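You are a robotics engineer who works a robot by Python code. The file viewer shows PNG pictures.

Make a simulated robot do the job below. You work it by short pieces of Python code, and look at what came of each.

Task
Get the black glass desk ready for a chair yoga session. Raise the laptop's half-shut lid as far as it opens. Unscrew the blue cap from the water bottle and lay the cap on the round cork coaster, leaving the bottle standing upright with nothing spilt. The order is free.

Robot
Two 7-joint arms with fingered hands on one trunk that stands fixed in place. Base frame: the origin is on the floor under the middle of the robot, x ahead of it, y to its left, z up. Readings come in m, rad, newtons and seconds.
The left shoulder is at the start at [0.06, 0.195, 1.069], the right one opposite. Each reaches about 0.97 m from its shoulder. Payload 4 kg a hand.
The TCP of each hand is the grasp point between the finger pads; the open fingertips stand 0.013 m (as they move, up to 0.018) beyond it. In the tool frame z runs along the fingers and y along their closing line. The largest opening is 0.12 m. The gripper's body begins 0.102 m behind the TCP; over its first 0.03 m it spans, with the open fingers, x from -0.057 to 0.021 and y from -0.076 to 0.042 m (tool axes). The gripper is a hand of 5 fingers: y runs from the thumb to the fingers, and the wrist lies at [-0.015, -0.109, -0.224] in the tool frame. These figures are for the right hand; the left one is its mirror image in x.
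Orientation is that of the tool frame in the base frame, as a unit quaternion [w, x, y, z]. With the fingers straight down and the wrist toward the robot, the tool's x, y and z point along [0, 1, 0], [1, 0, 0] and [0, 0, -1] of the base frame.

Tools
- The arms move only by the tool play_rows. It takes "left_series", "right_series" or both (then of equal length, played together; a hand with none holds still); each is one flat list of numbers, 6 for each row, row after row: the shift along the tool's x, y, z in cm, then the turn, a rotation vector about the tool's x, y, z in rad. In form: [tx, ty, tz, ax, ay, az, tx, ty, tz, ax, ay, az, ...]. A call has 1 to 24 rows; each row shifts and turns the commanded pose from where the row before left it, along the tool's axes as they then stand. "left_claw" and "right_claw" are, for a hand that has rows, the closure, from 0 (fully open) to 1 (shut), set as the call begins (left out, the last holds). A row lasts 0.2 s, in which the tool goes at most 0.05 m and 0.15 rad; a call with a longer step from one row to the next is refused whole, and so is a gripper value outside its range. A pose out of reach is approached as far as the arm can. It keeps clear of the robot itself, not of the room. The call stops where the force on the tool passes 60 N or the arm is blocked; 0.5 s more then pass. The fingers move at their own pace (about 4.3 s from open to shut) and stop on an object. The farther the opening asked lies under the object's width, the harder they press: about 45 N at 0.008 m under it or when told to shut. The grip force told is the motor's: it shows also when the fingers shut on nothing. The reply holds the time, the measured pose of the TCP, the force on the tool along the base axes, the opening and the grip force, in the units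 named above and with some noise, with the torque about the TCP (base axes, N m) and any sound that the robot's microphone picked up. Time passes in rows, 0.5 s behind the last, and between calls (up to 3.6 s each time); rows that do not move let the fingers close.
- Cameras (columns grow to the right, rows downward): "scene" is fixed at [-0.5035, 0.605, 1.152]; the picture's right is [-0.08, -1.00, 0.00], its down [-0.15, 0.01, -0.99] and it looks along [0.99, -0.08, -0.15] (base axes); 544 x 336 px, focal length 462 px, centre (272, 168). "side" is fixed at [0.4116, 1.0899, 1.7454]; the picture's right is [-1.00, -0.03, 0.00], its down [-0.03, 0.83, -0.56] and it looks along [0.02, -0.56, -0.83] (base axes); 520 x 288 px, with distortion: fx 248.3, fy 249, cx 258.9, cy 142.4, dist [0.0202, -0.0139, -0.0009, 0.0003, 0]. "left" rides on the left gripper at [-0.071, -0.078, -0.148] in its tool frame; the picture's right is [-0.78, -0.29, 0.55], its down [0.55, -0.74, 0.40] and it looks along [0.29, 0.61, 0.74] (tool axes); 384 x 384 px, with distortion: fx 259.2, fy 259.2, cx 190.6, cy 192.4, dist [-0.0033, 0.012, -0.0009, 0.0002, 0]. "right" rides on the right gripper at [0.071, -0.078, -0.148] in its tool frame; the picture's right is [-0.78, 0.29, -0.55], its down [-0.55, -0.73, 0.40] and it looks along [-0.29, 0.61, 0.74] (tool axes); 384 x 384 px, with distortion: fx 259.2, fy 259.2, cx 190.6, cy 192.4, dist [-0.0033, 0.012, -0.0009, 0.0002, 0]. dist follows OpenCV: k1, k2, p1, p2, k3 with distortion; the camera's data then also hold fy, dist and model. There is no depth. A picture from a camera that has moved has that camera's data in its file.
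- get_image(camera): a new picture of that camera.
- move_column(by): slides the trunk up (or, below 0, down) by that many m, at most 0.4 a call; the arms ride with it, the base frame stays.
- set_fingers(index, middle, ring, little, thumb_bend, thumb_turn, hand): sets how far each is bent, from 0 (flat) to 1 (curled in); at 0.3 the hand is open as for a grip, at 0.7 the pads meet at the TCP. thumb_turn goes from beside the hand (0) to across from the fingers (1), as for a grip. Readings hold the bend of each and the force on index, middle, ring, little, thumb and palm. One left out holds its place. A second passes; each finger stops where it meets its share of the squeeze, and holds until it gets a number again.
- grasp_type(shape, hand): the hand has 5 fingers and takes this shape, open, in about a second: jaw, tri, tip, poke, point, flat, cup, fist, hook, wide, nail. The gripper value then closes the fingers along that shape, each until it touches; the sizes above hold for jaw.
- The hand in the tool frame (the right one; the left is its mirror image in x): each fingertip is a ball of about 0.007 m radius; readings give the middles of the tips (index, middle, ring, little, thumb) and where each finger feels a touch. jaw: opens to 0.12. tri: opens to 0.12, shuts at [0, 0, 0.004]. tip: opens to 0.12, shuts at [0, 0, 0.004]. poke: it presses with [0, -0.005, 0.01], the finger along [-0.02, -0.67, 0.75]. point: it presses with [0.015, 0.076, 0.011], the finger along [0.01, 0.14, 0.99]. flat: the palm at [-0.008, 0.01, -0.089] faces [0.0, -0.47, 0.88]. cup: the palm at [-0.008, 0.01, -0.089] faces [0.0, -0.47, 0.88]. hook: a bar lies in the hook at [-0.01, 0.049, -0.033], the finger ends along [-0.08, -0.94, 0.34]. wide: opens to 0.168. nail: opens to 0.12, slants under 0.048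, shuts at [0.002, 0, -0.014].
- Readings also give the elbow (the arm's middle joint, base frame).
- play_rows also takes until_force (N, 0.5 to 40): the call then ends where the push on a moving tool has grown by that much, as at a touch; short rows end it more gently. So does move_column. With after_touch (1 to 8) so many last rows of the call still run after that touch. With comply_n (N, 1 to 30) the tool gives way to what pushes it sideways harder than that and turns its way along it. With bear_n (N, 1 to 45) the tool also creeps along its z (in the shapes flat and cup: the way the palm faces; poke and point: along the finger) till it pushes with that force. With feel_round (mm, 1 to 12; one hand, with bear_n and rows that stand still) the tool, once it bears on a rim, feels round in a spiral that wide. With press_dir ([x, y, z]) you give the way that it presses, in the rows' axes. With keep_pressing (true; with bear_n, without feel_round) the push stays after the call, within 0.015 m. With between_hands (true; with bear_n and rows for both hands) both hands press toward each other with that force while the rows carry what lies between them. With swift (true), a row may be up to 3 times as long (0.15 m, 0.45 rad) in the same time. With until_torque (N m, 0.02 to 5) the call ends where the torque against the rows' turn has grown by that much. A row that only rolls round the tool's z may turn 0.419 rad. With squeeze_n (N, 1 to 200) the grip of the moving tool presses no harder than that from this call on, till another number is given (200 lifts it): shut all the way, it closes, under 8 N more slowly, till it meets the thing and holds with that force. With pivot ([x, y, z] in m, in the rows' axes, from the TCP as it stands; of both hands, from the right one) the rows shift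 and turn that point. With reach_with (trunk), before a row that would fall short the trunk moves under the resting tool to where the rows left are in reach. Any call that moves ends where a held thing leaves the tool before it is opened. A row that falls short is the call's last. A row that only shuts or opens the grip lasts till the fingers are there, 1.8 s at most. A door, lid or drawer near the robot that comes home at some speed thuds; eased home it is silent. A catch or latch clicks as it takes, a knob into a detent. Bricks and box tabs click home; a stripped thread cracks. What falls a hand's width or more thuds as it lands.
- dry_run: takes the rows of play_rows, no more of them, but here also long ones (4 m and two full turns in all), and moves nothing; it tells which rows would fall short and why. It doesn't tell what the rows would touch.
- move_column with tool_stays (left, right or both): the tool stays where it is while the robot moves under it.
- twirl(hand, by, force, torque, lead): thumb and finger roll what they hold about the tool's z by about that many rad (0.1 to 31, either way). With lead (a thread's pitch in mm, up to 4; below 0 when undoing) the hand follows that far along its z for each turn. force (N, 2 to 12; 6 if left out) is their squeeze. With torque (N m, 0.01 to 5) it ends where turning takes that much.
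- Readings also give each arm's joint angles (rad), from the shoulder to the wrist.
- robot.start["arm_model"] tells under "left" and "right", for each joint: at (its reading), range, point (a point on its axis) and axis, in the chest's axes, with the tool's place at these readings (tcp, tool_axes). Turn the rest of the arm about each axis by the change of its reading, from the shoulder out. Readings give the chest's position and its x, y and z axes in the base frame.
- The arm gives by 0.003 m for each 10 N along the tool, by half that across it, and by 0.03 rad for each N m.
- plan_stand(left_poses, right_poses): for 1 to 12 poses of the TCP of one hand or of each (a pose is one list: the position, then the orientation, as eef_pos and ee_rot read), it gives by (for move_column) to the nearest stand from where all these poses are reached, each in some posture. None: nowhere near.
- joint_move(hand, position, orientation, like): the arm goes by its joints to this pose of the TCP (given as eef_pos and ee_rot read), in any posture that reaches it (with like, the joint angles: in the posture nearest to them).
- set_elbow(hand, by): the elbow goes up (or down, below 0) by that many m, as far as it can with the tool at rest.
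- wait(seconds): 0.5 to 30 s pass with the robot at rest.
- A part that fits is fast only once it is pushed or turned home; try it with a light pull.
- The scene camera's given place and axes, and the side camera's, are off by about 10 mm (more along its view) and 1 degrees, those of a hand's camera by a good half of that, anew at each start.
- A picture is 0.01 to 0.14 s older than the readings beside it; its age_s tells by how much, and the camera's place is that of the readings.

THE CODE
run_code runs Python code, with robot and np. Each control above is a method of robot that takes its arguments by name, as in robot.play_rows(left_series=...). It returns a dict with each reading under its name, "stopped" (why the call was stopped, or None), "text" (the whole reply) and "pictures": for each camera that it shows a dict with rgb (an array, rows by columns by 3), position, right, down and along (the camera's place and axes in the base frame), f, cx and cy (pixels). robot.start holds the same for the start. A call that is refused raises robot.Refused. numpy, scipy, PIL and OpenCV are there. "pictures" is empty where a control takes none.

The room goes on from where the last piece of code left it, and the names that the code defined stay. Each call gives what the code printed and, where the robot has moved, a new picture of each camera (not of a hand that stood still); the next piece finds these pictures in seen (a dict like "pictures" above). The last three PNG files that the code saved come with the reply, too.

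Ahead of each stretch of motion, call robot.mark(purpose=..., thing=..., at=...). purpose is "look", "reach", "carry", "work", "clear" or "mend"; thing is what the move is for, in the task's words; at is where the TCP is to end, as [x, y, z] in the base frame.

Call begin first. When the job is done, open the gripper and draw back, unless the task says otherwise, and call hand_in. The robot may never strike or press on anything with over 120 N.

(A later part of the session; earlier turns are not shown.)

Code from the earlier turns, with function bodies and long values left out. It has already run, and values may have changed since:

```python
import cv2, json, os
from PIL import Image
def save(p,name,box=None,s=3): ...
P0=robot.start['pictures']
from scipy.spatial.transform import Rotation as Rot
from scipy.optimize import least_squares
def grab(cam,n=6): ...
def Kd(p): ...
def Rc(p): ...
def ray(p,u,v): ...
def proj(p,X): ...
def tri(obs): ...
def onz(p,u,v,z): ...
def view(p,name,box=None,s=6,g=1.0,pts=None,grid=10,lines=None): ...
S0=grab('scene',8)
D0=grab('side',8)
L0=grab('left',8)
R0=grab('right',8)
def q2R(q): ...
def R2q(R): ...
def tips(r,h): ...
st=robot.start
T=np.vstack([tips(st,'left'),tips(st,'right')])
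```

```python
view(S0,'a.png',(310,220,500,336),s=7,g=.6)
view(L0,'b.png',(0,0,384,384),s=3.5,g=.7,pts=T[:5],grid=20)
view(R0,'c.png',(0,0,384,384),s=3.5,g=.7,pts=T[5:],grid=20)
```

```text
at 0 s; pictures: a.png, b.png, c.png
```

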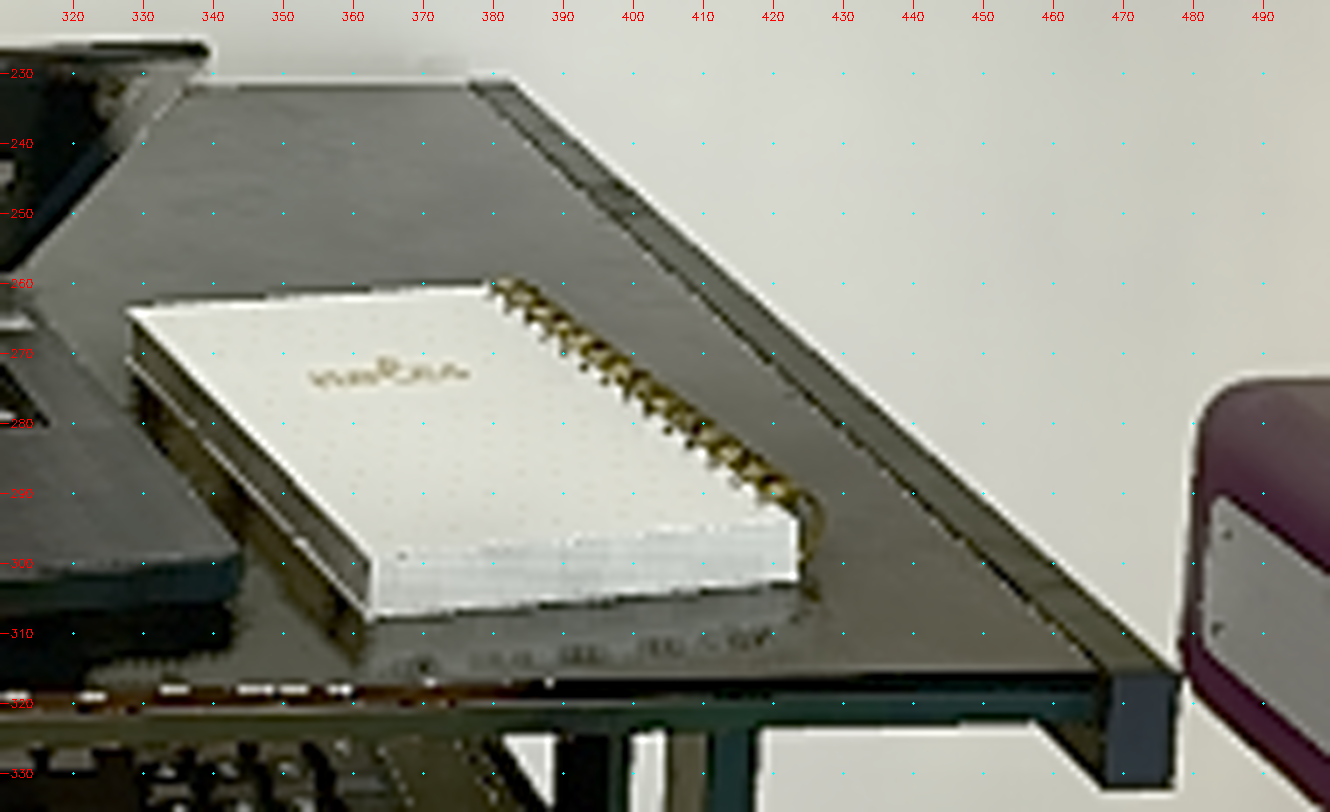

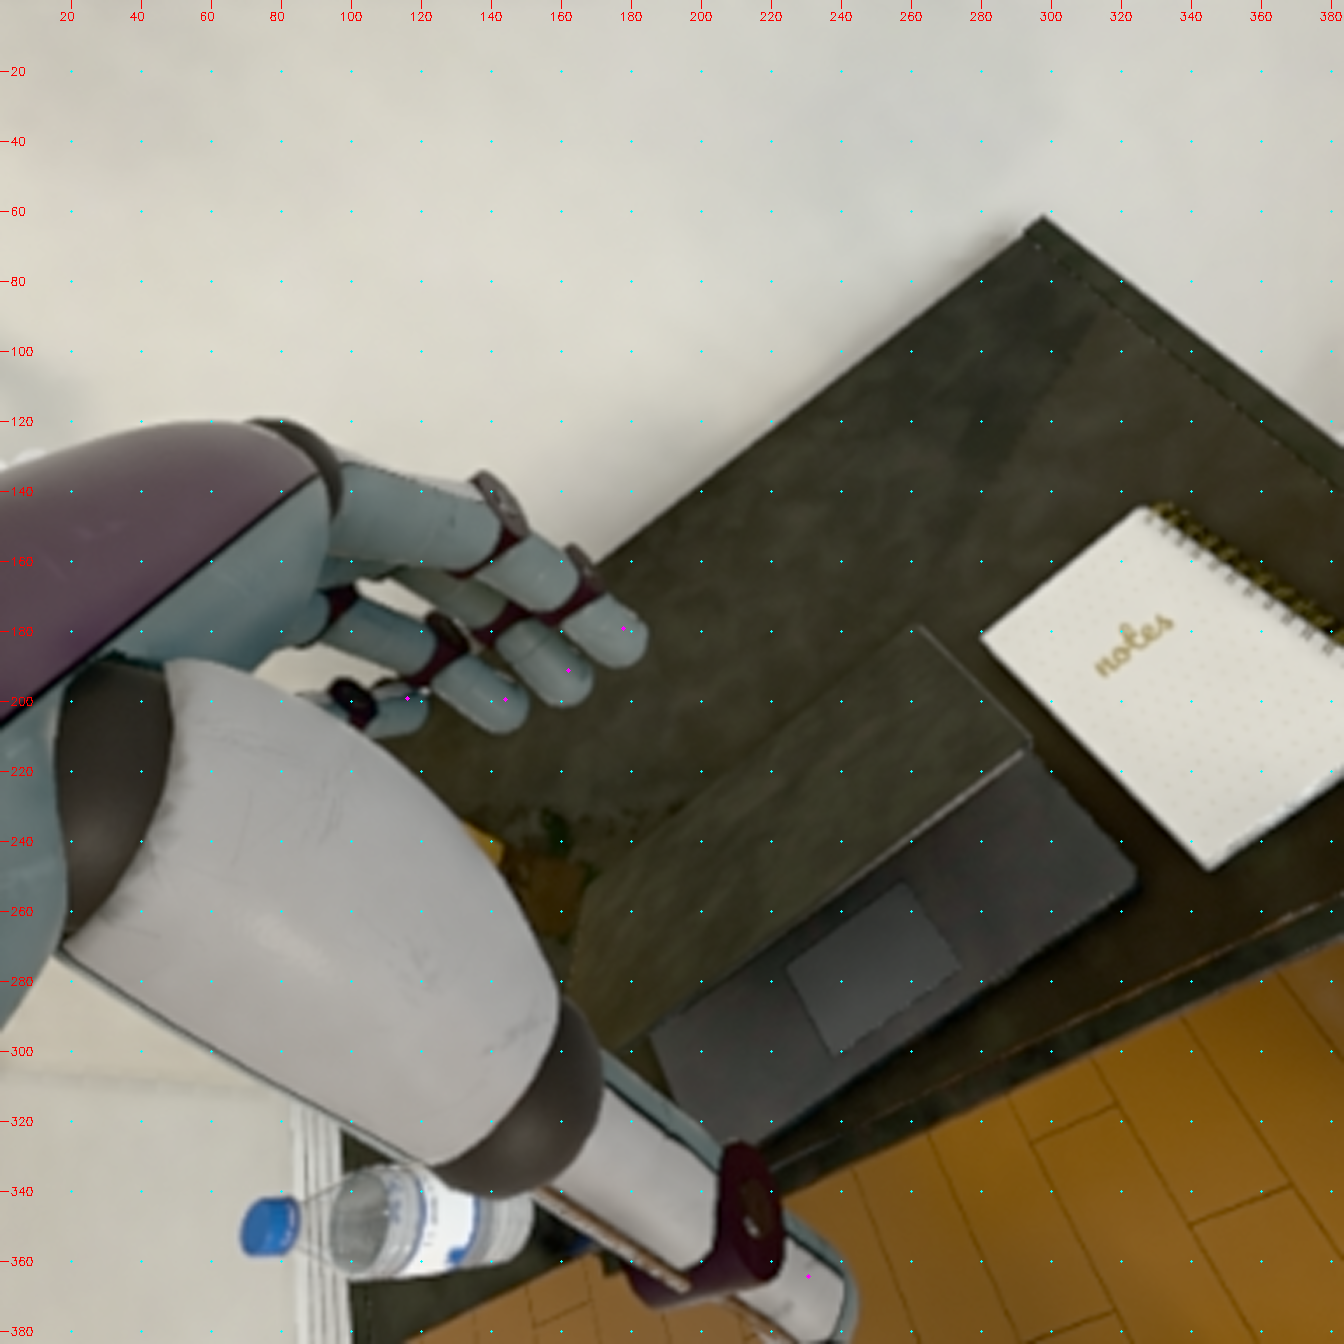

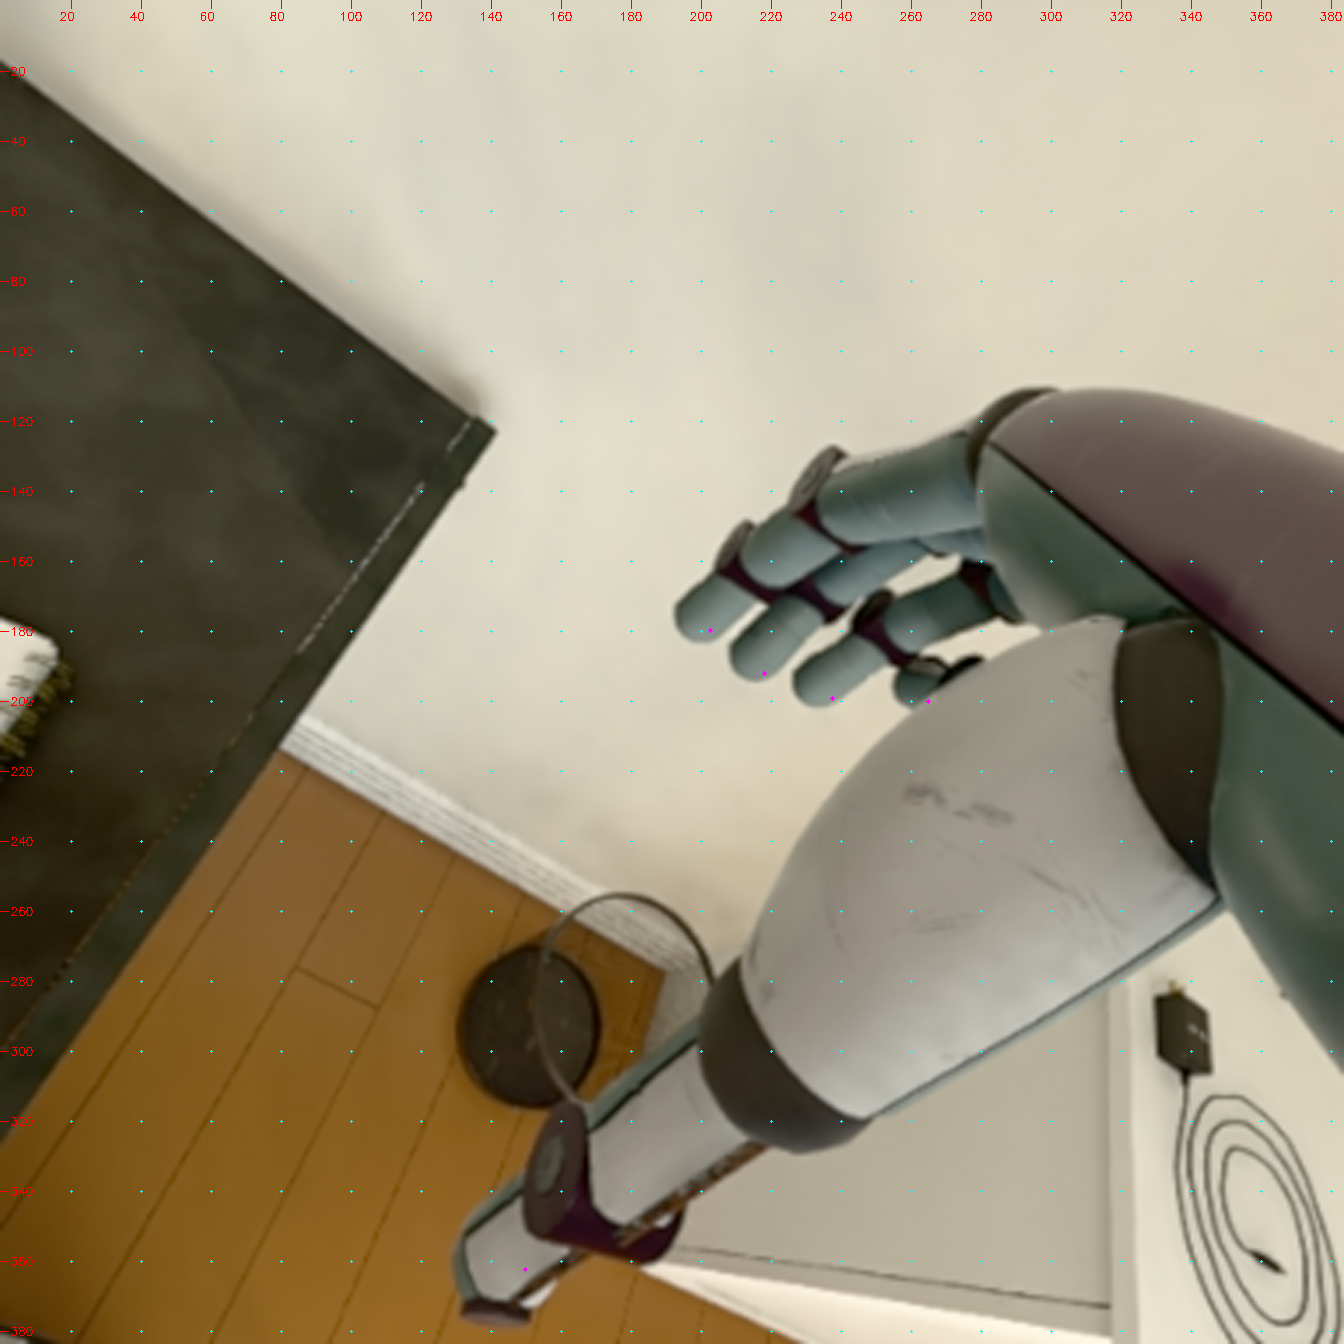

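```python
CAMS=['scene','side','left','right']
corr={c:np.zeros(6) for c in CAMS}
def fix(p,c,x=None):
    x=corr[c] if x is None else x
    R=Rc(p); U,_,Vt=np.linalg.svd(R); R=U@Vt
    q=dict(p); q['position']=np.array(p['position'])+R@x[:3]
    R2=R@Rot.from_rotvec(x[3:]).as_matrix()
    q['right'],q['down'],q['along']=R2.T
    return q
known=[]
for i,uv in enumerate([(322,73.5),(312.3,74),(303.3,71),(295.3,60.2),(334.2,66.3),(466.5,126.5),(473.5,127),(480.6,124.6),(488,116.6),(502.5,128.3)]): known.append(('scene',S0,T[i],uv,.8))
for i,uv in [(2,(278.6,79)),(4,(321.3,74.5)),(5,(235.4,33.5)),(9,(265.8,32.6))]: known.append(('side',D0,T[i],uv,.7))
for i,uv in [(0,(176.5,182)),(1,(161,193.5)),(2,(142.5,201.5))]: known.append(('left',L0,T[i],uv,1.5))
known.append(('left',L0,T[4],(231,370),4))
for i,uv in [(5,(200.5,175)),(6,(215.8,186.7)),(7,(234,193.7)),(8,(262,195.5))]: known.append(('right',R0,T[i],uv,1.5))
known.append(('right',R0,T[9],(144,360),4))
S,D,L,Rr=('scene',S0),('side',D0),('left',L0),('right',R0)
LM={'deskFR':[(S,(383,231.3)),(D,(173.2,100)),(L,(297.7,61.3)),(Rr,(141.5,122.8))],
'deskNR':[(S,(477.7,316)),(D,(279.2,102))],
'nbFL':[(S,(327.7,263.5)),(L,(279.5,181.5))],
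'nbNL':[(S,(362.5,299.5)),(L,(345,248.2)),(D,(272,131.5))],
'nbFR':[(S,(380,260.3)),(L,(326,143.5)),(D,(228,113.3)),(Rr,(15,183))],
'nbNR':[(S,(423.5,293.5)),(D,(269,109.7))],
'lidR':[(S,(339.5,226.3)),(D,(260.3,119.5)),(L,(295,212))],
'lidL':[(S,(171.5,232.5)),(D,(269,192))],
'baseNR':[(S,(344.5,298.5)),(D,(270.3,136.5)),(L,(326,251))],
'baseNL':[(S,(172.7,311.3)),(D,(279,205.3))],
'tp1':[(S,(230,289.3)),(L,(224,276))],'tp2':[(S,(279,285.8)),(L,(258,251.5))],'tp3':[(S,(286.5,299.3)),(L,(274.5,276))],'tp4':[(S,(234,303.3)),(L,(238,301.5))],
'cap':[(S,(70.6,207)),(D,(269.4,242)),(L,(77,350))],
'coaster':[(S,(111.5,279.8)),(D,(229.3,246))],
'pencil':[(S,(53.5,292)),(D,(245,277))],
'hingeR':[(S,(311,257.5)),(D,(221,138.5)),(L,(262,177.5))],
'hingeL':[(S,(172.7,264)),(D,(221,209.5))],
}
def BA():
    names=list(LM)
    X0=[tri([(c[1],*uv) for c,uv in LM[n]])[0] for n in names]
    x0=np.concatenate([np.zeros(24)]+X0)
    def res(x):
        r=[];cc={c:x[6*i:6*i+6] for i,c in enumerate(CAMS)}
        cache={}
        def F(c,p):
            k=id(p)
            if k not in cache: cache[k]=fix(p,c,cc[c])
            return cache[k]
        for c in CAMS:
            s=np.array([.006,.006,.012,.01,.01,.01])*(1 if c in('scene','side') else .55)
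            r+=list(cc[c]/s)
        for c,p,X,uv,s in known: r+=list((proj(F(c,p),X)[0]-uv)/s)
        XX={n:x[24+3*i:27+3*i] for i,n in enumerate(names)}
        for n in names:
            for (c,p),uv in LM[n]: r+=list((proj(F(c,p),XX[n])[0]-uv)/.7)
        for grp in (['deskFR','deskNR'],['nbFL','nbNL','nbFR','nbNR'],['lidR','lidL'],['baseNR','baseNL','tp1','tp2','tp3','tp4']):
            z=np.array([XX[n][2] for n in grp]); r+=list((z-z.mean())/.001)
        r.append((XX['coaster'][2]-XX['deskNR'][2]-.004)/.002)
        return np.array(r)
    s=least_squares(res,x0,loss='soft_l1')
    for i,c in enumerate(CAMS): corr[c]=s.x[6*i:6*i+6]
    cov=np.linalg.inv(s.jac.T@s.jac); sd=np.sqrt(np.diag(cov))
    XX={n:s.x[24+3*i:27+3*i] for i,n in enumerate(names)}
    print('cost',s.cost,len(s.fun)); print(corr)
    for i,n in enumerate(names): print(n,XX[n],sd[24+3*i:27+3*i],[ (proj(fix(p,c),XX[n])[0]-uv).round(1).tolist() for (c,p),uv in LM[n]])
    return XX
XX=BA()
```

```text
cost 16.194852607861787 179
{'scene': array([-0.0005, -0.0051,  0.0185,  0.0028,  0.0016, -0.0143]), 'side': array([-0.0009, -0.0009,  0.0034,  0.0013, -0.001 ,  0.0038]), 'left': array([ 0.002 , -0.0021,  0.0022, -0.0014, -0.0071,  0.0025]), 'right': array([ 0.0019,  0.0025,  0.0043, -0.008 ,  0.0041, -0.0022])}
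deskFR [0.9201 0.1314 0.7444] [0.0048 0.0025 0.0029] [[-0.3, 0.3], [-0.1, -0.7], [-0.1, -0.3], [-0.2, 0.3]]
deskNR [0.3327 0.1306 0.7443] [0.0041 0.0034 0.0027] [[-0.1, -0.2], [0.4, -0.4]]
nbFL [0.5811 0.3788 0.7648] [0.0033 0.0017 0.0023] [[-0.1, -0.2], [0.1, 0.0]]
nbNL [0.3726 0.3502 0.7648] [0.0021 0.0016 0.0022] [[-0.2, -0.1], [0.1, -0.1], [0.4, -0.2]]
nbFR [0.6    0.2425 0.7649] [0.0026 0.0017 0.0022] [[-0.1, -0.4], [-0.0, 0.4], [0.5, 0.3], [0.3, 0.0]]
nbNR [0.393  0.2155 0.7653] [0.0039 0.0027 0.0023] [[0.2, 0.2], [-0.5, 0.8]]
lidR [0.4308 0.3876 0.8996] [0.002  0.0013 0.0019] [[0.2, -0.2], [0.1, -0.2], [-0.2, 0.1]]
lidL [0.3906 0.7261 0.9   ] [0.0032 0.0021 0.002 ] [[-0.0, 0.3], [-0.1, -0.1]]
baseNR [0.3848 0.383  0.7617] [0.0022 0.0016 0.0023] [[0.2, 0.1], [-0.5, 0.6], [0.0, 0.1]]
baseNL [0.3452 0.7204 0.7613] [0.0032 0.0022 0.0024] [[-0.2, -0.0], [-0.0, -0.7]]
tp1 [0.4426 0.6137 0.7613] [0.0028 0.0019 0.0024] [[0.2, -0.0], [-0.2, 0.1]]
tp2 [0.4543 0.5096 0.7616] [0.0027 0.0017 0.0024] [[-0.0, 0.3], [-0.0, -0.1]]
tp3 [0.388  0.5013 0.7614] [0.0024 0.0017 0.0023] [[-0.3, -0.1], [0.3, -0.1]]
tp4 [0.3755 0.605  0.7612] [0.0025 0.0018 0.0024] [[0.3, -0.2], [-0.3, 0.2]]
cap [0.3883 0.9108 0.9522] [0.0025 0.0029 0.0022] [[0.3, -0.1], [0.2, 0.5], [-0.0, -0.0]]
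coaster [0.5347 0.8817 0.7491] [0.0041 0.0031 0.003 ] [[-0.1, 0.3], [-0.2, -0.2]]
pencil [0.4682 0.983  0.7514] [0.004  0.0035 0.0034] [[-0.1, 0.0], [-0.1, -0.1]]
hingeR [0.6193 0.4101 0.7668] [0.0035 0.0023 0.0031] [[1.3, -0.1], [-0.0, 1.3], [-0.4, 0.1]]
hingeL [0.5784 0.7507 0.7692] [0.0041 0.0026 0.0032] [[-0.0, 0.0], [-0.0, -0.0]]
at 0 s; pictures: none, as the robot has not moved
```

```python
Sf,Df,Lf=fix(S0,'scene'),fix(D0,'side'),fix(L0,'left')
print('bud',tri([(Sf,182,43),(Df,83,124.5)]))
print('bud2',tri([(Sf,171,51),(Df,97,140)]))
print('flower',tri([(Sf,162,81),(Df,128,165)]))
print('flower',tri([(Sf,142,97),(Df,153,188)]))
print('flower',tri([(Sf,107,131),(Df,183,226)]))
print('leaf',tri([(Sf,122,224),(Df,204,235)]))
print('pot corner',onz(Sf,125,265,.745),onz(Df,203.5,243,.745))
for z in (.75,.85): print('chair',z,onz(Df,350,168,z),onz(Df,340,240,z),onz(Df,360,283,z))
# bottle profile
B=np.array([.3883,.9108])
def rad_at(p,u,v,c):
    o,r=ray(p,u,v); t=((c-o[:2])@r[:2])/(r[:2]@r[:2]); X=o+t*r
    return np.cross(np.r_[r[:2]/np.linalg.norm(r[:2]),0],np.r_[X[:2]-c,0])[2],X[2]
for uv in [(61.5,204),(79.5,203),(61.7,212),(79.7,211),(64.5,216),(77.5,215),(54,246),(90.5,243),(54,259),(91.5,256),(55.5,283),(92.5,279),(57,311),(93,307)]: print(uv,np.round(rad_at(Sf,*uv,B),4))
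print('coaster',[onz(Df,*uv,.749) for uv in [(215,247),(243.7,245),(230,231),(228,261)]])
AM=st['arm_model']
def FK(h,q,chest=None):
    m=AM[h]; R=np.eye(3);t=np.zeros(3);pts=[]
    for i in range(7):
        a=np.array(m['axis'][i]);a/=np.linalg.norm(a);p=np.array(m['point'][i])
        pts.append(R@p+t)
        Ri=Rot.from_rotvec(a*(q[i]-m['at'][i])).as_matrix()
        t=R@(p-Ri@p)+t;R=R@Ri
    c=np.array(st['chest position']) if chest is None else chest
    return R@np.array(m['tcp'])+t+c, R@np.array(m['tool_axes']).T, np.array(pts)+c
def IK(h,p,R,q0,chest=None,w=.01):
    rg=np.array(AM[h]['range']);q0=np.clip(q0,rg[:,0]+1e-3,rg[:,1]-1e-3)
    def f(q):
        a,b,_=FK(h,q,chest); return np.r_[(a-p)*3,Rot.from_matrix(b@R.T).as_rotvec(),w*(q-q0)]
    s=least_squares(f,q0,bounds=(rg[:,0],rg[:,1])); return s.x,np.linalg.norm(s.fun[:6])
print(FK('left',st['left_joint angles']))
import inspect
print([m for m in dir(robot) if not m.startswith('_')])
```

```text
bud (array([0.8192, 0.7499, 1.3055]), [array([-0.4,  0.3]), array([-0. , -0.6])])
bud2 (array([0.7905, 0.7753, 1.2813]), [array([-0.2,  0.1]), array([-0. , -0.3])])
flower (array([0.7492, 0.7939, 1.2011]), [array([-0.1,  0.1]), array([-0. , -0.2])])
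flower (array([0.6907, 0.8345, 1.159 ]), [array([-0.2,  0.1]), array([-0. , -0.3])])
flower (array([0.6208, 0.9036, 1.0789]), [array([-0.5,  0.2]), array([-0.1, -0.5])])
leaf (array([0.6108, 0.8726, 0.8586]), [array([ 0.1, -0. ]), array([0. , 0.1])])
pot corner [0.6425 0.8766 0.745 ] [0.6336 0.874  0.745 ]
chair 0.75 [0.0221 0.5353 0.75  ] [0.1144 0.8476 0.75  ] [0.0671 0.9883 0.75  ]
chair 0.85 [0.0614 0.5908 0.85  ] [0.1444 0.8718 0.85  ] [0.1019 0.9983 0.85  ]
(61.5, 204) [0.0158 0.9591]
(79.5, 203) [-0.0151  0.9586]
(61.7, 212) [0.0161 0.9439]
(79.7, 211) [-0.0148  0.9432]
(64.5, 216) [0.0117 0.9358]
(77.5, 215) [-0.0107  0.9358]
(54, 246) [0.0322 0.8804]
(90.5, 243) [-0.0313  0.8789]
(54, 259) [0.0334 0.8553]
(91.5, 256) [-0.0321  0.8529]
(55.5, 283) [0.0331 0.8081]
(92.5, 279) [-0.0321  0.8063]
(57, 311) [0.0332 0.7522]
(93, 307) [-0.0308  0.7489]
coaster [array([0.5872, 0.8877, 0.749 ]), array([0.4797, 0.8773, 0.749 ]), array([0.5365, 0.8278, 0.749 ]), array([0.5334, 0.9339, 0.749 ])]
(array([0.3026, 0.4525, 1.211 ]), array([[-0.001 ,  1.    ,  0.0014],
       [ 1.    ,  0.001 ,  0.0007],
       [ 0.0007,  0.0014, -1.    ]]), array([[ 0.0611,  0.1383,  0.9124],
       [ 0.061 ,  0.1952,  1.0686],
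       [ 0.0029,  0.2122,  1.1552],
       [-0.1033,  0.2685,  1.3738],
       [-0.0077,  0.321 ,  1.4219],
       [ 0.1937,  0.4672,  1.4346],
       [ 0.2359,  0.4673,  1.3788]]))
['Refused', 'start']
at 0 s; pictures: none, as the robot has not moved
```

```python
from scipy.spatial.transform import Slerp, RotationSpline
from scipy.interpolate import CubicSpline, PchipInterpolator
Z=np.array([0,0,1.])
last=dict(st)
def pose(h,r=None):
    r=last if r is None else r
    return np.array(r[h+'_eef_pos']),q2R(r[h+'_ee_rot'])
def rows(start,poses):
    p,R=start;out=[]
    for p2,R2 in poses:
        out+=list(100*R.T@(p2-p))+list(Rot.from_matrix(R.T@R2).as_rotvec());p,R=p2,R2
    return [float(x) for x in out]
def ease(n,a=.3):
    t=np.linspace(0,1,2001);v=np.clip(np.minimum(t,1-t)/a,0,1);v=np.sin(v*np.pi/2)
    s=np.cumsum(v);s/=s[-1];return np.interp(np.arange(1,n+1)/n,t,s)
def path(way,n,a=.3):
    P=np.array([w[0] for w in way]);Rs=Rot.from_matrix([w[1] for w in way])
    d=np.maximum(np.linalg.norm(np.diff(P,axis=0),axis=1),(Rs[:-1].inv()*Rs[1:]).magnitude()/3)+1e-6
    s=np.r_[0,np.cumsum(d)]/d.sum(); u=np.clip(ease(n,a),0,1)
    pp=PchipInterpolator(s,P)(u); rr=Slerp(s,Rs)(u).as_matrix()
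    return list(zip(pp,rr))
def mx(r):
    r=np.array(r).reshape(-1,6);return np.linalg.norm(r[:,:3],axis=1).max().round(2),np.linalg.norm(r[:,3:],axis=1).max().round(3),len(r)
def show(r,hs=('left','right')):
    global last
    last={**last,**{k:v for k,v in r.items() if k!='pictures'}}
    for l in r['text'].split('\n'):
        if any(l.startswith(o+'_') for o in ('left','right') if o not in hs) or l.startswith('chest axes'): continue
        print(l)
e=np.array([.993,.118,0]);e/=np.linalg.norm(e);hx=np.cross(Z,e)
H=np.array([.365,.5517,0])+.2323*e+.763*Z
dl=lambda t:-np.cos(np.radians(t))*e+np.sin(np.radians(t))*Z
nl=lambda t:np.sin(np.radians(t))*e+np.cos(np.radians(t))*Z
def Rlid(al): return np.array([hx,nl(al),-dl(al)]).T
thumb=np.array([0,-.037,.004])
def lidpose(t,al,r=.213,off=.009):
    R=Rlid(al);return H+r*dl(t)-off*nl(t)-R@thumb,R
def Rside(psi,tilt=0):
    psi=np.radians(psi);z=np.array([np.cos(psi),np.sin(psi),0]);x=-Z;R=np.array([x,np.cross(z,x),z]).T
    return R@Rot.from_rotvec([0,np.radians(tilt),0]).as_matrix()
def Rdown(psi):
    psi=np.radians(psi);y=np.array([np.cos(psi),np.sin(psi),0]);return np.array([np.cross(y,-Z),y,-Z]).T
way=[lidpose(35.5,38,.29,.028),lidpose(35.5,38,.213,.028)]+[lidpose(t,38+(t-35)*.27) for t in range(45,156,15)]
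print(np.array([w[0] for w in way]))
r=robot.dry_run(left_series=rows(pose('left'),way));print(r['text']);print(r.keys())
q=np.array(st['left_joint angles'])
seq=way[:-1]+[(np.array([.55,.6,1.02]),Rlid(45)),(np.array([.30,.86,.87]),Rside(30)),(np.array([.405,.92,.845]),Rside(30)),(np.array([.45,.7,.9]),Rside(15)),(np.array([.54,.36,.9]),Rside(-15))]
cur=pose('left')
for w in seq:
    for p,R in path([cur,w],6): q,er=IK('left',p,R,q)
    cur=w;pts=FK('left',q)[2];print(w[0],q.round(2),round(er,3),'elbow',pts[3].round(2),'w',pts[5].round(2),pts[6].round(2))
```

```text
[[0.3646 0.5516 0.9402]
 [0.4268 0.559  0.8955]
 [0.4607 0.5631 0.9379]
 [0.5052 0.5684 0.9721]
 [0.5573 0.5746 0.9938]
 [0.6136 0.5812 1.0015]
 [0.6704 0.588  0.9946]
 [0.7239 0.5943 0.9734]
 [0.7705 0.5999 0.9392]
 [0.8073 0.6043 0.8943]]
every row is in reach
left fingertips at the last pose, as now bent (base frame): [[0.87, 0.608, 0.914], [0.868, 0.625, 0.914], [0.865, 0.641, 0.919], [0.858, 0.656, 0.936], [0.744, 0.599, 0.869]]
dict_keys(['stopped', 'text', 'every row is in reach', 'left fingertips at the last pose, as now bent (base frame)', 'pictures'])
[0.3646 0.5516 0.9402] [-0.55 -1.42 -1.31  2.39 -0.37  0.07 -1.25] 0.0 elbow [-0.22  0.42  1.05] w [0.12 0.54 0.99] [0.19 0.55 0.99]
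[0.4268 0.559  0.8955] [-0.77 -1.43 -1.45  2.29 -0.42 -0.05 -1.32] 0.0 elbow [-0.16  0.47  1.03] w [0.18 0.55 0.95] [0.25 0.55 0.95]
[0.4607 0.5631 0.9379] [-0.85 -1.2  -1.41  2.25 -0.3  -0.14 -1.23] 0.0 elbow [-0.13  0.49  1.1 ] w [0.22 0.55 1.  ] [0.29 0.56 1.  ]
[0.5052 0.5684 0.9721] [-0.97 -0.96 -1.42  2.15 -0.16 -0.17 -1.14] 0.0 elbow [-0.07  0.51  1.17] w [0.27 0.56 1.05] [0.34 0.56 1.04]
[0.5573 0.5746 0.9938] [-1.16 -0.76 -1.52  1.99 -0.06 -0.15 -1.06] 0.0 elbow [-0.    0.5   1.23] w [0.33 0.56 1.09] [0.4  0.57 1.08]
[0.6136 0.5812 1.0015] [-1.44 -0.62 -1.76  1.8   0.01 -0.09 -1.  ] 0.0 elbow [0.07 0.49 1.26] w [0.39 0.57 1.11] [0.46 0.58 1.1 ]
[0.6704 0.588  0.9946] [-1.82 -0.57 -2.13  1.57  0.05 -0.01 -0.92] 0.0 elbow [0.14 0.47 1.27] w [0.46 0.58 1.12] [0.52 0.59 1.1 ]
[0.7239 0.5943 0.9734] [-2.18 -0.64 -2.48  1.33  0.02  0.09 -0.8 ] 0.0 elbow [0.21 0.45 1.26] w [0.52 0.59 1.12] [0.58 0.59 1.09]
[0.7705 0.5999 0.9392] [-2.25 -0.82 -2.49  1.22 -0.84  0.11 -0.01] 0.0 elbow [0.25 0.46 1.21] w [0.58 0.59 1.1 ] [0.64 0.6  1.06]
[0.55 0.6  1.02] [-1.61 -0.27 -2.4   2.09 -0.99 -0.75  0.2 ] 0.0 elbow [0.09 0.42 1.34] w [0.31 0.59 1.1 ] [0.38 0.6  1.09]
[0.3  0.86 0.87] [-1.21 -0.93 -2.25  1.81 -0.34 -1.13  0.95] 0.0 elbow [-0.02  0.53  1.15] w [0.16 0.65 0.86] [0.19 0.72 0.86]
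[0.405 0.92  0.845] [-1.48 -1.12 -2.25  1.38 -0.28 -0.96  0.84] 0.0 elbow [0.06 0.55 1.08] w [0.27 0.71 0.83] [0.29 0.78 0.83]
[0.45 0.7  0.9 ] [-1.38 -0.87 -2.17  2.1  -0.28 -1.27  0.8 ] 0.0 elbow [0.04 0.53 1.17] w [0.26 0.54 0.89] [0.31 0.59 0.89]
[0.54 0.36 0.9 ] [-1.71 -1.02 -2.18  2.51 -0.4  -1.48  0.5 ] 0.0 elbow [0.13 0.54 1.12] w [0.3  0.31 0.89] [0.36 0.34 0.89]
at 0 s; pictures: scene, side
```

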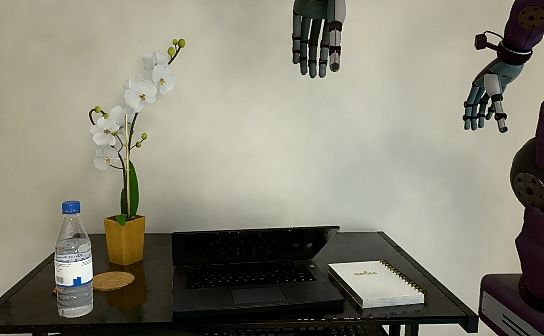

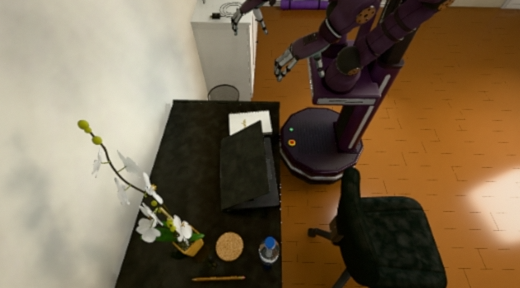

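```python
pre=lidpose(35.5,44,.265,.028)
rw=rows(pose('left'),path([pose('left'),(np.array([.345,.53,1.02]),Rlid(57)),pre],13));print(mx(rw))
print(robot.dry_run(left_series=rw)['text'])
robot.mark(purpose='reach',thing="laptop's lid",at=lidpose(35.5,44,.213,.022)[0].tolist())
r=robot.play_rows(left_series=rw,left_claw=.5);show(r,['left']);print(pre[0],R2q(pre[1]))
def lidbox(t,Lr=.2313,w=.1705): return np.array([H+a*hx+b*dl(t) for a,b in [(-w,0),(-w,Lr),(w,Lr),(w,0),(-w,0)]])
basebox=np.array([H+a*hx-b*e-.0015*Z for a,b in [(-.1705,0),(-.1705,.2323),(.1705,.2323),(.1705,0)]])
S1,D1,L1=grab('scene'),grab('side'),grab('left');r1=dict(last)
T1=tips(last,'left')
view(fix(L1,'left'),'a.png',s=3,g=.6,pts=T1,lines=[lidbox(35.5),basebox],grid=20)
view(fix(S1,'scene'),'b.png',(160,130,400,330),s=5,g=.6,pts=T1,lines=[lidbox(35.5),basebox])
view(fix(D1,'side'),'c.png',(200,90,360,230),s=7,g=.6,pts=T1,lines=[lidbox(35.5),basebox])
```

```text
(np.float64(3.14), np.float64(0.088), 13)
every row is in reach
left fingertips at the last pose, as now bent (base frame): [[0.437, 0.555, 0.969], [0.435, 0.572, 0.969], [0.43, 0.588, 0.973], [0.416, 0.602, 0.986], [0.341, 0.55, 0.874]]
clock: 3.8
left_eef_pos: [0.386, 0.5557, 0.9227]
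left_ee_rot: [0.259, 0.611, 0.688, 0.293]
left_wrist_force: [-0.8, -0.3, -0.2]
left_torque: [0.01, 0.0, -0.01]
left_grip_width: 0.0599
left_finger_force: 0.0
left_shape: jaw
left_bend: [0.5, 0.5, 0.5, 0.5, 0.5, 1.0]
left_finger forces: [0.0, 0.0, 0.0, 0.0, 0.0, 0.1]
left_fingertips: [[-0.0065, 0.0369, 0.0036], [0.0107, 0.0367, 0.0043], [0.027, 0.0378, 0.0002], [0.0425, 0.0399, -0.0152], [0.0002, -0.0383, 0.004]]
left_joint angles: [-0.628, -1.243, -1.353, 2.351, -0.281, -0.016, -1.257]
left_elbow: [-0.1866, 0.447, 1.1075]
left joints allow a turn about the tool's z of: [4.014, -5.76]
trunk travel left (down, up): [-0.491, 0.099]
chest position: [0.0005, 0.0021, 1.0681]
[0.388  0.5544 0.9235] [0.25947583261071666, 0.6112867541300449, 0.688227934230116, 0.29213542589264446]
at 4 s; pictures: scene, left, side, a.png, b.png, c.png
```

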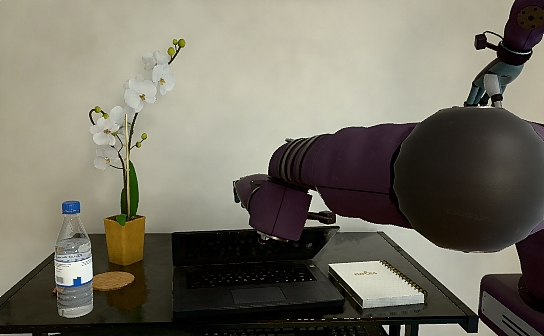

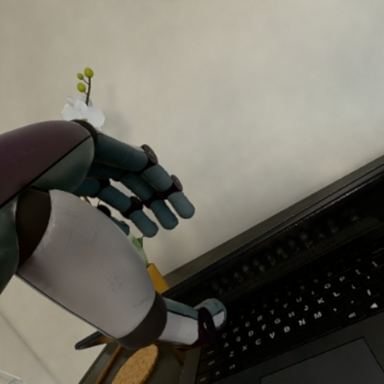

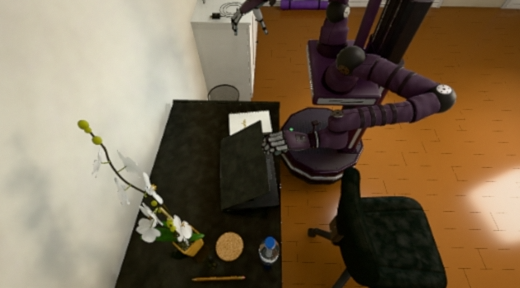

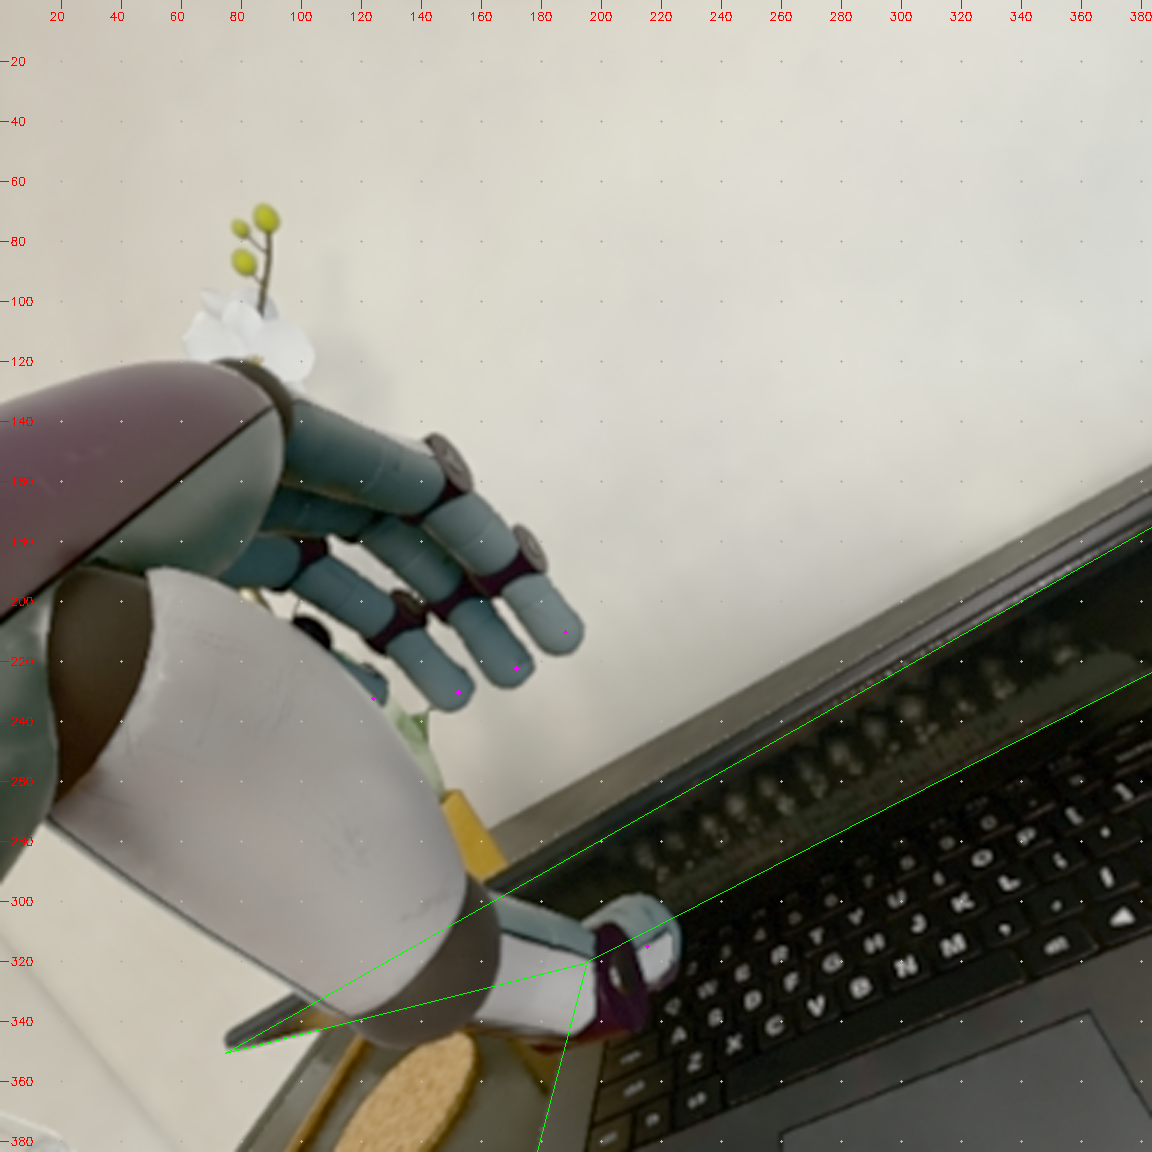

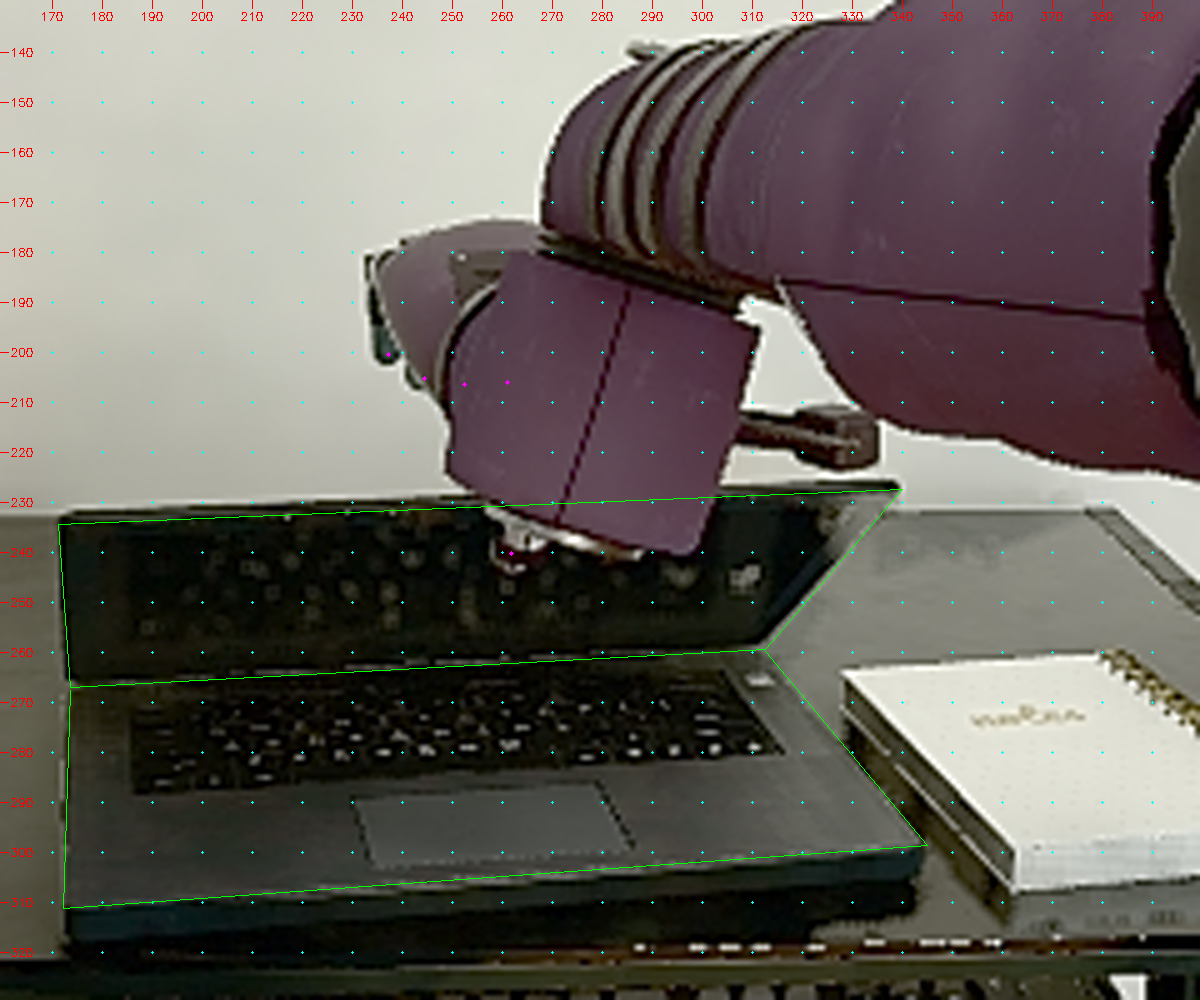

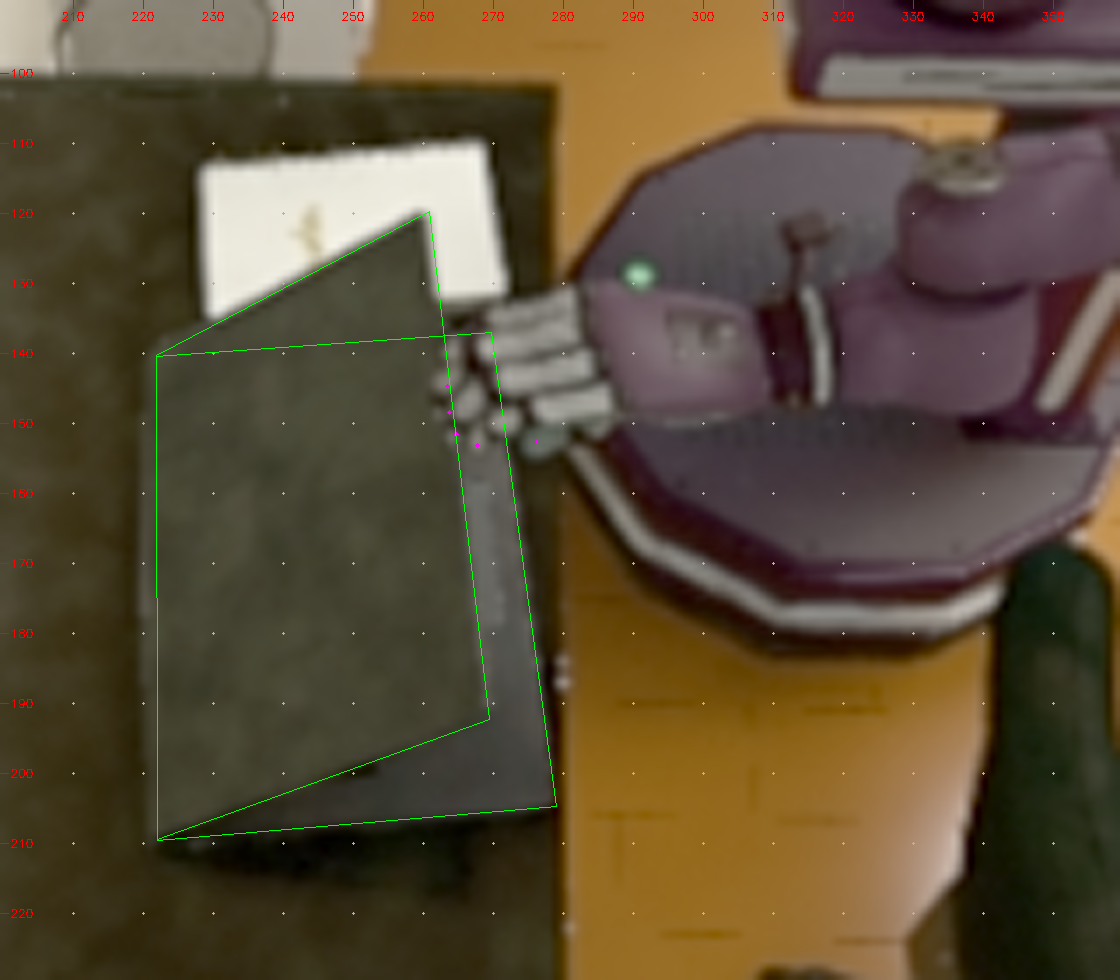

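```python
alpha=lambda t:44+(t-35)*.22
way=[pose('left'),lidpose(35.5,44,.225,.026),lidpose(35.5,44,.214,.014)]+[lidpose(t,alpha(t),.214) for t in (42,48,54,60)]
rw=rows(pose('left'),path(way,16,.2));print(mx(rw))
robot.mark(purpose='work',thing="laptop's lid",at=way[-1][0].tolist())
r=robot.play_rows(left_series=rw);show(r,['left']);print(way[-1][0])
def lidview(t):
    global S1,D1,L1
    S1,D1,L1=grab('scene'),grab('side'),grab('left')
    T1=tips(last,'left')
    view(fix(L1,'left'),'a.png',s=2.5,g=.6,pts=T1,lines=[lidbox(t),basebox],grid=20)
    view(fix(S1,'scene'),'b.png',(160,130,400,330),s=4,g=.6,pts=T1,lines=[lidbox(t),basebox])
    view(fix(D1,'side'),'c.png',(150,90,310,230),s=6,g=.6,pts=T1,lines=[lidbox(t),basebox])
lidview(60)
```

```text
(np.float64(1.2), np.float64(0.012), 16)
clock: 7.6
left_eef_pos: [0.5069, 0.5686, 0.972]
left_ee_rot: [0.23, 0.623, 0.701, 0.259]
left_wrist_force: [-2.1, 0.2, -2.8]
left_torque: [0.0, -0.02, 0.01]
left_grip_width: 0.06
left_finger_force: 0.0
left_shape: jaw
left_bend: [0.5, 0.5, 0.5, 0.5, 0.5, 1.0]
left_finger forces: [0.1, 0.1, 0.0, 0.1, 2.9, 0.0]
left_fingertips: [[-0.0065, 0.0369, 0.0036], [0.0107, 0.0367, 0.0043], [0.027, 0.0378, 0.0002], [0.0425, 0.0399, -0.0152], [0.0002, -0.0383, 0.004]]
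left_touch: [-, -, -, -, [-0.0001, -0.0316, 0.0046]]
left_joint angles: [-0.986, -0.829, -1.433, 2.121, -0.094, -0.145, -1.096]
left_elbow: [-0.0482, 0.4962, 1.2162]
left joints allow a turn about the tool's z of: [3.491, -6.283]
trunk travel left (down, up): [-0.491, 0.099]
chest position: [0.0009, 0.0024, 1.0681]
[0.507  0.5686 0.9709]
at 8 s; pictures: scene, left, side, a.png, b.png, c.png
```

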